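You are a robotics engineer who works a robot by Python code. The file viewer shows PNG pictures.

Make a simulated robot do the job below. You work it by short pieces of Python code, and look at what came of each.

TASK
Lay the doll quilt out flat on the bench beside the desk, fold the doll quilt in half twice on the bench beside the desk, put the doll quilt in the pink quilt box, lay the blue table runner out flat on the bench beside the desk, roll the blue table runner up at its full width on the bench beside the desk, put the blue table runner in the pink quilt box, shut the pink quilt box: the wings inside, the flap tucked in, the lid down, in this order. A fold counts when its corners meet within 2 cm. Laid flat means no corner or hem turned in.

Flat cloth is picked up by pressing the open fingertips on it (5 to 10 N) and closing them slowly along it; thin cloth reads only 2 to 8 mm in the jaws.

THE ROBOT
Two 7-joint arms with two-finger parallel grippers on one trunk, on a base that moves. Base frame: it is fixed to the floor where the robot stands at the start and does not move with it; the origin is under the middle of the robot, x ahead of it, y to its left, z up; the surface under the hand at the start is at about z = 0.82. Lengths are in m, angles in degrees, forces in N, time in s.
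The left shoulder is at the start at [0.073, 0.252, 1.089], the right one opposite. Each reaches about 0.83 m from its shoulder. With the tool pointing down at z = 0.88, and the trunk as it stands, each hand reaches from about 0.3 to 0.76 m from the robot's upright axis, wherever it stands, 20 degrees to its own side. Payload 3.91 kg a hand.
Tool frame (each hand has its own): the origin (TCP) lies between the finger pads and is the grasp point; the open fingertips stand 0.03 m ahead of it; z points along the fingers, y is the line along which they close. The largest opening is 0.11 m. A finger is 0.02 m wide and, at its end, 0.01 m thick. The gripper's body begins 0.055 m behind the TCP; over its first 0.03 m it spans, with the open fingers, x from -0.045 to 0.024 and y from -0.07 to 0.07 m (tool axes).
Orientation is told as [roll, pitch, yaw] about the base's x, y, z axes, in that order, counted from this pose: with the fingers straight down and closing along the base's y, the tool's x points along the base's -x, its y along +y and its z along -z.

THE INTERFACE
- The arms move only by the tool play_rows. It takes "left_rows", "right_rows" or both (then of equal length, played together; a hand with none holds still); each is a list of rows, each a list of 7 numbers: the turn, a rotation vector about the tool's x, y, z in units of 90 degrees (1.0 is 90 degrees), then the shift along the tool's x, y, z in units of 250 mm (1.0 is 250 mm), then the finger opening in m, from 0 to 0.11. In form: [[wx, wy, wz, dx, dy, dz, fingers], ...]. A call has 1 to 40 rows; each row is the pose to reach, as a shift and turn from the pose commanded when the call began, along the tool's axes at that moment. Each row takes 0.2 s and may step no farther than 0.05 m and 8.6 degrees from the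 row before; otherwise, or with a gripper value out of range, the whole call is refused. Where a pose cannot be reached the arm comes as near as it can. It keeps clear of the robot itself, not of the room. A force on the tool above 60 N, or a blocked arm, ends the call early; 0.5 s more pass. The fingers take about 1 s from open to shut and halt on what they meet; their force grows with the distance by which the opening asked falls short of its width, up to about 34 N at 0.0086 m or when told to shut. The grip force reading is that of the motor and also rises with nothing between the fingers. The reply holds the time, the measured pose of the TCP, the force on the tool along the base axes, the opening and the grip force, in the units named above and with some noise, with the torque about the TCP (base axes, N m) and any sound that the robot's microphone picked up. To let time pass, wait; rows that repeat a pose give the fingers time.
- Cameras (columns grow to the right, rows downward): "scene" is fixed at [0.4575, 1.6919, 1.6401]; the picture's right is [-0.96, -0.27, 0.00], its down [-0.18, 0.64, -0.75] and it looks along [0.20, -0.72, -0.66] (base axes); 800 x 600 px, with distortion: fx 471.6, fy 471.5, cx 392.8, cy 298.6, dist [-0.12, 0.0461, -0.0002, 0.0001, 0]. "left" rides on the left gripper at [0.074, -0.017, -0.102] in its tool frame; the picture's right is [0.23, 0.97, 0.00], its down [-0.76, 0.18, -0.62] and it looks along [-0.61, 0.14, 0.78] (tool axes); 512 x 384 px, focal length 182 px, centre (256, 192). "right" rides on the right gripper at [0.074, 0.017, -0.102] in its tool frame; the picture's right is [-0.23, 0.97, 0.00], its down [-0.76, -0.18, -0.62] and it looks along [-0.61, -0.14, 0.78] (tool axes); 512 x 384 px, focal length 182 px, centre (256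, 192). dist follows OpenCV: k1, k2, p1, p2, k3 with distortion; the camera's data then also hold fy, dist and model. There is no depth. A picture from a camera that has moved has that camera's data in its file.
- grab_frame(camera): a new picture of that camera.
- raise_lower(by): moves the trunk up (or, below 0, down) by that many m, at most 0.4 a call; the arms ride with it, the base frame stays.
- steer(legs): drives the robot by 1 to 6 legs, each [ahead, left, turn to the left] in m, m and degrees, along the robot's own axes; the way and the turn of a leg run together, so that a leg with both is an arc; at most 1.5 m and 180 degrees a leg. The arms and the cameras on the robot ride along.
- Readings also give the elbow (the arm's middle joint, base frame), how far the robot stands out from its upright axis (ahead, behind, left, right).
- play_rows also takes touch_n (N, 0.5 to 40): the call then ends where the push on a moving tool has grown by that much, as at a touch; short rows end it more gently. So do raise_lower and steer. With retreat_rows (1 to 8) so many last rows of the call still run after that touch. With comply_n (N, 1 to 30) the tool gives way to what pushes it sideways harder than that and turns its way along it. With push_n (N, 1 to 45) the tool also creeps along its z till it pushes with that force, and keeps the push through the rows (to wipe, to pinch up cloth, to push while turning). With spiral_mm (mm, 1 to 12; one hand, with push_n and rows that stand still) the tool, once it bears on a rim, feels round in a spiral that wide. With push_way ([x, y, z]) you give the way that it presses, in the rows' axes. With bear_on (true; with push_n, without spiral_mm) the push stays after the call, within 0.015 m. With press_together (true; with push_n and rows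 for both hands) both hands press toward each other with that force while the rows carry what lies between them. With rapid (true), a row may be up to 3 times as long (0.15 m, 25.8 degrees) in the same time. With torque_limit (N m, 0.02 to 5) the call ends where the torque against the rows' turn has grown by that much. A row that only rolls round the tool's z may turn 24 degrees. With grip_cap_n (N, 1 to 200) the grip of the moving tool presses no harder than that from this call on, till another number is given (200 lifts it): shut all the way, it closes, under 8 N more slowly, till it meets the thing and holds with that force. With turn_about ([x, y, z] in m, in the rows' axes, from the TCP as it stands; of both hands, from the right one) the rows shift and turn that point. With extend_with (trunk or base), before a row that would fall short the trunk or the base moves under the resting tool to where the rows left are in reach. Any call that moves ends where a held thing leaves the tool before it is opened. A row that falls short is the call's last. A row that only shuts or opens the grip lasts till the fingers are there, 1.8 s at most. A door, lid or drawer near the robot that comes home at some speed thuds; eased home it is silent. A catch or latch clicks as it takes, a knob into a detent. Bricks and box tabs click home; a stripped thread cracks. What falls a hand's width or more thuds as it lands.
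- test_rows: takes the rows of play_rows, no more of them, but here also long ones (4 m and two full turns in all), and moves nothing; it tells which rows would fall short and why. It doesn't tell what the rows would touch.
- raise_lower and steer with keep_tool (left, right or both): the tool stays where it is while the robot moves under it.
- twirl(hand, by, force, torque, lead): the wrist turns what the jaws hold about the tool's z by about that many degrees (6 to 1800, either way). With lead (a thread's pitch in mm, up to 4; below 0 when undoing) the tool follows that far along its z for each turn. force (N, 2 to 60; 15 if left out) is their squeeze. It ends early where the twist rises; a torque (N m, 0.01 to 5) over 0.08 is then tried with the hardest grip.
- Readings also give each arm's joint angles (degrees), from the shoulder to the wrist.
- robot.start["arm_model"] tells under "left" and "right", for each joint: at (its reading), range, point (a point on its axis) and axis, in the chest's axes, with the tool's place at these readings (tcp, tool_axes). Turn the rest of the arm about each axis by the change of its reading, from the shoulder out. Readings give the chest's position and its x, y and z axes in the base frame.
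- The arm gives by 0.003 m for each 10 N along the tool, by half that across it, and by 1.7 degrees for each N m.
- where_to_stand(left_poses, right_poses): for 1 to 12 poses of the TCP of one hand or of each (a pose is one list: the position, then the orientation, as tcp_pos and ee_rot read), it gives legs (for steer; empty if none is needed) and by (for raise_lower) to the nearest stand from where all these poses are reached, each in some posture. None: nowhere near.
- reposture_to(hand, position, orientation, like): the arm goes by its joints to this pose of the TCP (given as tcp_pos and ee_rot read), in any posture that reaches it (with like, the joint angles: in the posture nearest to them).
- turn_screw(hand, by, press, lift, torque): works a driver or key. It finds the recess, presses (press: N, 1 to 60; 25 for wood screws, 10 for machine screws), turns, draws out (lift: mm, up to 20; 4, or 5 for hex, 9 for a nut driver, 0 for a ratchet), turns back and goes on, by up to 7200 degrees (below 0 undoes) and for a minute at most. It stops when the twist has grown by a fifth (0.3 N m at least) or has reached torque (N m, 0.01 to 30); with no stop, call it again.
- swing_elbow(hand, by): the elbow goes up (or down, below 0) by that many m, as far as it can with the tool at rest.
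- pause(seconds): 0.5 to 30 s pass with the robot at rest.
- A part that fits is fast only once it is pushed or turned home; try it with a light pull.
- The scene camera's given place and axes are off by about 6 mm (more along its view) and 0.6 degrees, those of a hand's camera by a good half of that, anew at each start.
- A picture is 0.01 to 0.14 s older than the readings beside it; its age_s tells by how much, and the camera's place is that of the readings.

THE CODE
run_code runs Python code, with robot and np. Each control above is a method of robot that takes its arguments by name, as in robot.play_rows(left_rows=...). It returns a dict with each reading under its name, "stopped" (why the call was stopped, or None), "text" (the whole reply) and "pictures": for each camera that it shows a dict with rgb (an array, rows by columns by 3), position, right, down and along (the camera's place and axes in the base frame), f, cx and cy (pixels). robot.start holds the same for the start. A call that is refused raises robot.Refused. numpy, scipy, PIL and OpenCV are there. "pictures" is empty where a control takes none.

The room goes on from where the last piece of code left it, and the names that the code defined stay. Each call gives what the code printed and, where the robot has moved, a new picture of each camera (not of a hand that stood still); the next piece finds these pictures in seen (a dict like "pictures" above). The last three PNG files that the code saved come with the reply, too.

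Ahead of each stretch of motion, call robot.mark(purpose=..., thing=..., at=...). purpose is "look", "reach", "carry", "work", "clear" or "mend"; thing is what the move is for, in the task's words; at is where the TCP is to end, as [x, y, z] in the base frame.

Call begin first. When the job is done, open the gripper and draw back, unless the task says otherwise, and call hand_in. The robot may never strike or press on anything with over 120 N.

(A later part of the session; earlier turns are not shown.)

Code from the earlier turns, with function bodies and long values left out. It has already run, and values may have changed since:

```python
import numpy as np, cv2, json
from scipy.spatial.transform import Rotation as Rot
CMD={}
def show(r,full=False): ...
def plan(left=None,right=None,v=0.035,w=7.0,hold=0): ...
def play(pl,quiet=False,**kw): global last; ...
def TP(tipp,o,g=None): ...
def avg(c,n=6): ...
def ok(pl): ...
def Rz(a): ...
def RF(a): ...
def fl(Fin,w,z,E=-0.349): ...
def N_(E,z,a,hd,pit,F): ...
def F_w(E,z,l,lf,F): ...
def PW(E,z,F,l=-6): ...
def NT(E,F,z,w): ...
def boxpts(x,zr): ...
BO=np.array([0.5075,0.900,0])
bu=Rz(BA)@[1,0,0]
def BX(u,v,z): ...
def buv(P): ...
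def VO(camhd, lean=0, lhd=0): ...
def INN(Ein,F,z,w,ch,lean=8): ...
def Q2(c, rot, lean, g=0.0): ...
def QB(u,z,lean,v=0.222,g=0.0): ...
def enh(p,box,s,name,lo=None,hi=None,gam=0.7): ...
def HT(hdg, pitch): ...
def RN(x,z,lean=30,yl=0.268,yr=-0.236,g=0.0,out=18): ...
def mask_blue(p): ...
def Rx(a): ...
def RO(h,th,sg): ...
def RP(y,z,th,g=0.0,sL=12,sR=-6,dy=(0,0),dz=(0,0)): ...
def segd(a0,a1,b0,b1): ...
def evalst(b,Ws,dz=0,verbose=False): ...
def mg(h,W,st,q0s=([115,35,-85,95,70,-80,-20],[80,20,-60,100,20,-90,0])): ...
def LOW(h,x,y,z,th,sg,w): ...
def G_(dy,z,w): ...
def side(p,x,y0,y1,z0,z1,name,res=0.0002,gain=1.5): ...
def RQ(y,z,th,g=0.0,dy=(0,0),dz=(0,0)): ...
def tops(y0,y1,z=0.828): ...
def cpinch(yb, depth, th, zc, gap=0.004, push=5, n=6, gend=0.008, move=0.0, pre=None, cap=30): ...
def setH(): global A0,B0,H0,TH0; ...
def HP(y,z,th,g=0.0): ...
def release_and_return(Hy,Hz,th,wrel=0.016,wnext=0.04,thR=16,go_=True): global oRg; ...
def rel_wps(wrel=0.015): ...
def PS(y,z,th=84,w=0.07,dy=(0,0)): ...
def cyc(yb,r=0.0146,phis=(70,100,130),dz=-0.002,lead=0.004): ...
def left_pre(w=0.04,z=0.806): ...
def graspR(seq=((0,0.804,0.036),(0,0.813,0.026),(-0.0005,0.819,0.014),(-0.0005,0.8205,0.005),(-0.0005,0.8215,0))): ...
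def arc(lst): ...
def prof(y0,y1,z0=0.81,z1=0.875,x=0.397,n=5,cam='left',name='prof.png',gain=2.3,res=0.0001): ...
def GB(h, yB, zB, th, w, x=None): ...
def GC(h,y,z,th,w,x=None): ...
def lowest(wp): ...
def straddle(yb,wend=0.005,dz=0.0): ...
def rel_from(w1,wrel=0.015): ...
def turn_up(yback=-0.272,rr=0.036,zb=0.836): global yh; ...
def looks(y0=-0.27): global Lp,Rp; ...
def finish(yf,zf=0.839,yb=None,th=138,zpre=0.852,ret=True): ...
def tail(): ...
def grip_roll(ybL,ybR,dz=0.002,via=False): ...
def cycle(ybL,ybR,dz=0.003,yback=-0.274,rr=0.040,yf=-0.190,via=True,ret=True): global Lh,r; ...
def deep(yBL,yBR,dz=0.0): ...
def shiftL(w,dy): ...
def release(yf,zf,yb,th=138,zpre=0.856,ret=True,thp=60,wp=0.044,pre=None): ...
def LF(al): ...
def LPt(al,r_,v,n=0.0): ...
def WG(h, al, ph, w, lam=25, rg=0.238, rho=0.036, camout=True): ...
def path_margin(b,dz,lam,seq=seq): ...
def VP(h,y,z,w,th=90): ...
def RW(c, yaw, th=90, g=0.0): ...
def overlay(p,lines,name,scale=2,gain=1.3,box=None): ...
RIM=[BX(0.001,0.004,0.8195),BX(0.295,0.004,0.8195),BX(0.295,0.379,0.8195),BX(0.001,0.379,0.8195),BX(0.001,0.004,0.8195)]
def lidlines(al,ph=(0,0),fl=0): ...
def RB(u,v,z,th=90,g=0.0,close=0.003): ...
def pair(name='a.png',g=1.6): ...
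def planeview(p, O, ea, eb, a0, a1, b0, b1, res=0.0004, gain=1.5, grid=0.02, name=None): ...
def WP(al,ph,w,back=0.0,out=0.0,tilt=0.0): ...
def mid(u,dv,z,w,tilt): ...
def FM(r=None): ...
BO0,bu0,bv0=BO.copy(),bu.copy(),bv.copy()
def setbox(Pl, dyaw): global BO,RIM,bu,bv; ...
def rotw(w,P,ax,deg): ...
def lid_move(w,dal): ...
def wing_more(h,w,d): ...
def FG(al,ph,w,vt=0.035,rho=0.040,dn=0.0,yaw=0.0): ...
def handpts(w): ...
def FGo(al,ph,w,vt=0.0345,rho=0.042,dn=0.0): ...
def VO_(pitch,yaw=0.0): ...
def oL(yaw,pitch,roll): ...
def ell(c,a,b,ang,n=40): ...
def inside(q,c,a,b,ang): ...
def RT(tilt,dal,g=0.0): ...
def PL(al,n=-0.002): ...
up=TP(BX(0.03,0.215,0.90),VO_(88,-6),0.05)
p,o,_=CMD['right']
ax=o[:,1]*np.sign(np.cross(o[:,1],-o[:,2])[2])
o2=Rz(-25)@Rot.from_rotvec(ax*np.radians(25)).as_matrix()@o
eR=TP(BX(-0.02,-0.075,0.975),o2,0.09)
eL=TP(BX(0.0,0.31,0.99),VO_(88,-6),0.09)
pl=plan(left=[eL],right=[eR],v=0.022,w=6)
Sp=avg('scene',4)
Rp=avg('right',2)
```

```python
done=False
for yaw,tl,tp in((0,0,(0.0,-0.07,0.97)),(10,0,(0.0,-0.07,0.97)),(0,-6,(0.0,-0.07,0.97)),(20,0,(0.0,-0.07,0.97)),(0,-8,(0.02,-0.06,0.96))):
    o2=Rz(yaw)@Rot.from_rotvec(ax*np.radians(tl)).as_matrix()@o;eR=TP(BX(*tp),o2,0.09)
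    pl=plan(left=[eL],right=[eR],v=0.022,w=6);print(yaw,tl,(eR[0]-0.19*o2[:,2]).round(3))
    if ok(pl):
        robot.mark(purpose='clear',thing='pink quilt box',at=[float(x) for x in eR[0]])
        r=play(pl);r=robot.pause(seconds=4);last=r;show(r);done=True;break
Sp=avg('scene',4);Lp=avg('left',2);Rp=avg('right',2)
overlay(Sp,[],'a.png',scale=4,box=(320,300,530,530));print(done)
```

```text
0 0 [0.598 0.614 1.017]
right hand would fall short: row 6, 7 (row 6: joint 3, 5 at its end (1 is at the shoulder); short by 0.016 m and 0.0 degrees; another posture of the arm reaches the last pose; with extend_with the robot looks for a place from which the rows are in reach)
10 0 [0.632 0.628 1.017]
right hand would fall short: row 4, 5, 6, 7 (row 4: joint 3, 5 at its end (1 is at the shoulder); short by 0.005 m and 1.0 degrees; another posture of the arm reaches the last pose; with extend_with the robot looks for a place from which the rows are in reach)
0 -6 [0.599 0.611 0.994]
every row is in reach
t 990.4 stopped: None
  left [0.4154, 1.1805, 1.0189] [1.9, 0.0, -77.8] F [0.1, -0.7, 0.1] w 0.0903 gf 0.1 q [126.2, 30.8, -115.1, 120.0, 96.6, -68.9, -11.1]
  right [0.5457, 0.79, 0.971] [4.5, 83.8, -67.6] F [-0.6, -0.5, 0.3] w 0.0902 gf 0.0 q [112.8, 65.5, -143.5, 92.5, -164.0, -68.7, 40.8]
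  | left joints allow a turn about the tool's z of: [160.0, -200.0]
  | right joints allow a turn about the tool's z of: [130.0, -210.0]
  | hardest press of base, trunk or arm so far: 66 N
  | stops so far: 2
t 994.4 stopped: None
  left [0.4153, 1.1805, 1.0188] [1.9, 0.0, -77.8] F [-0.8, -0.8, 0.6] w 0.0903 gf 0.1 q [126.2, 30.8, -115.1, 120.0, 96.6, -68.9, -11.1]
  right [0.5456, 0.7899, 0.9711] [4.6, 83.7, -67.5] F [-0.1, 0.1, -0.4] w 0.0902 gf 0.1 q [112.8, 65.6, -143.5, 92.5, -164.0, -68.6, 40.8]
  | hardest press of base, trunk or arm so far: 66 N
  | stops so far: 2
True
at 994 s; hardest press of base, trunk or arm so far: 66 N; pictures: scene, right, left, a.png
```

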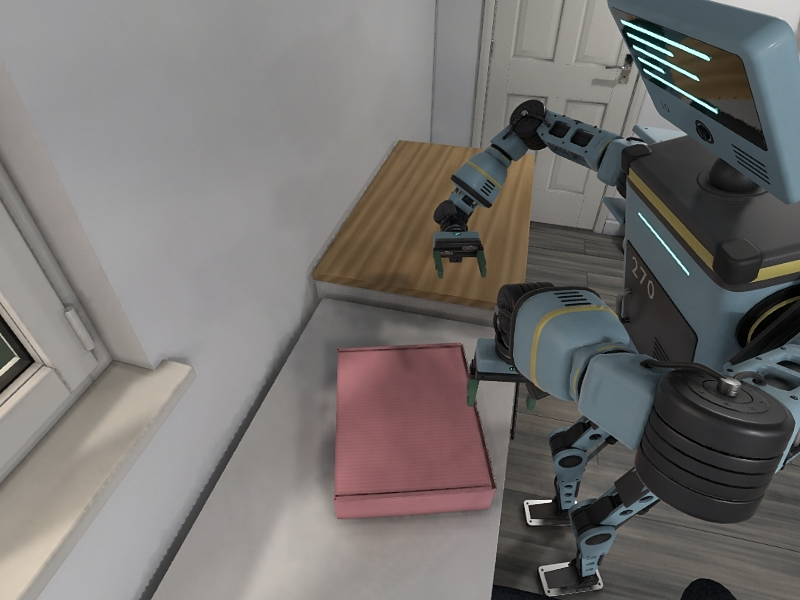

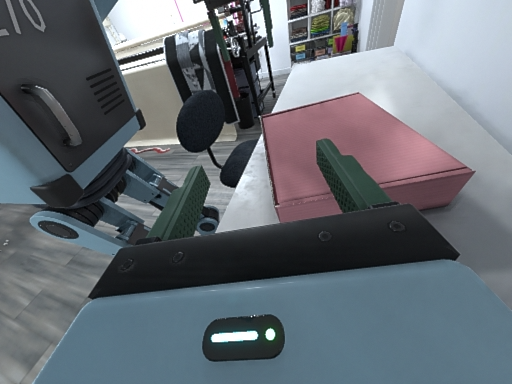

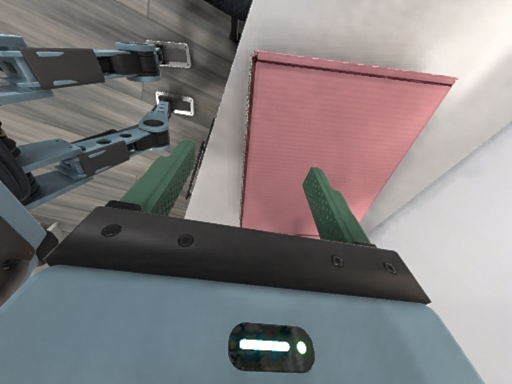

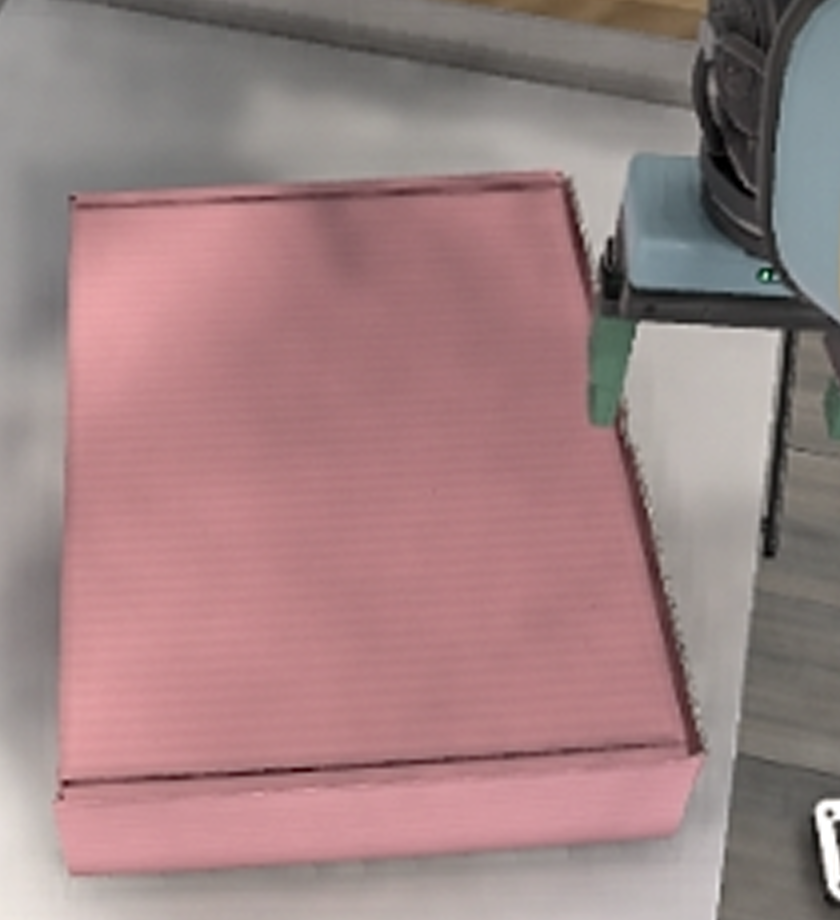

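Request:
hand_in()

```text
Handed in.
```

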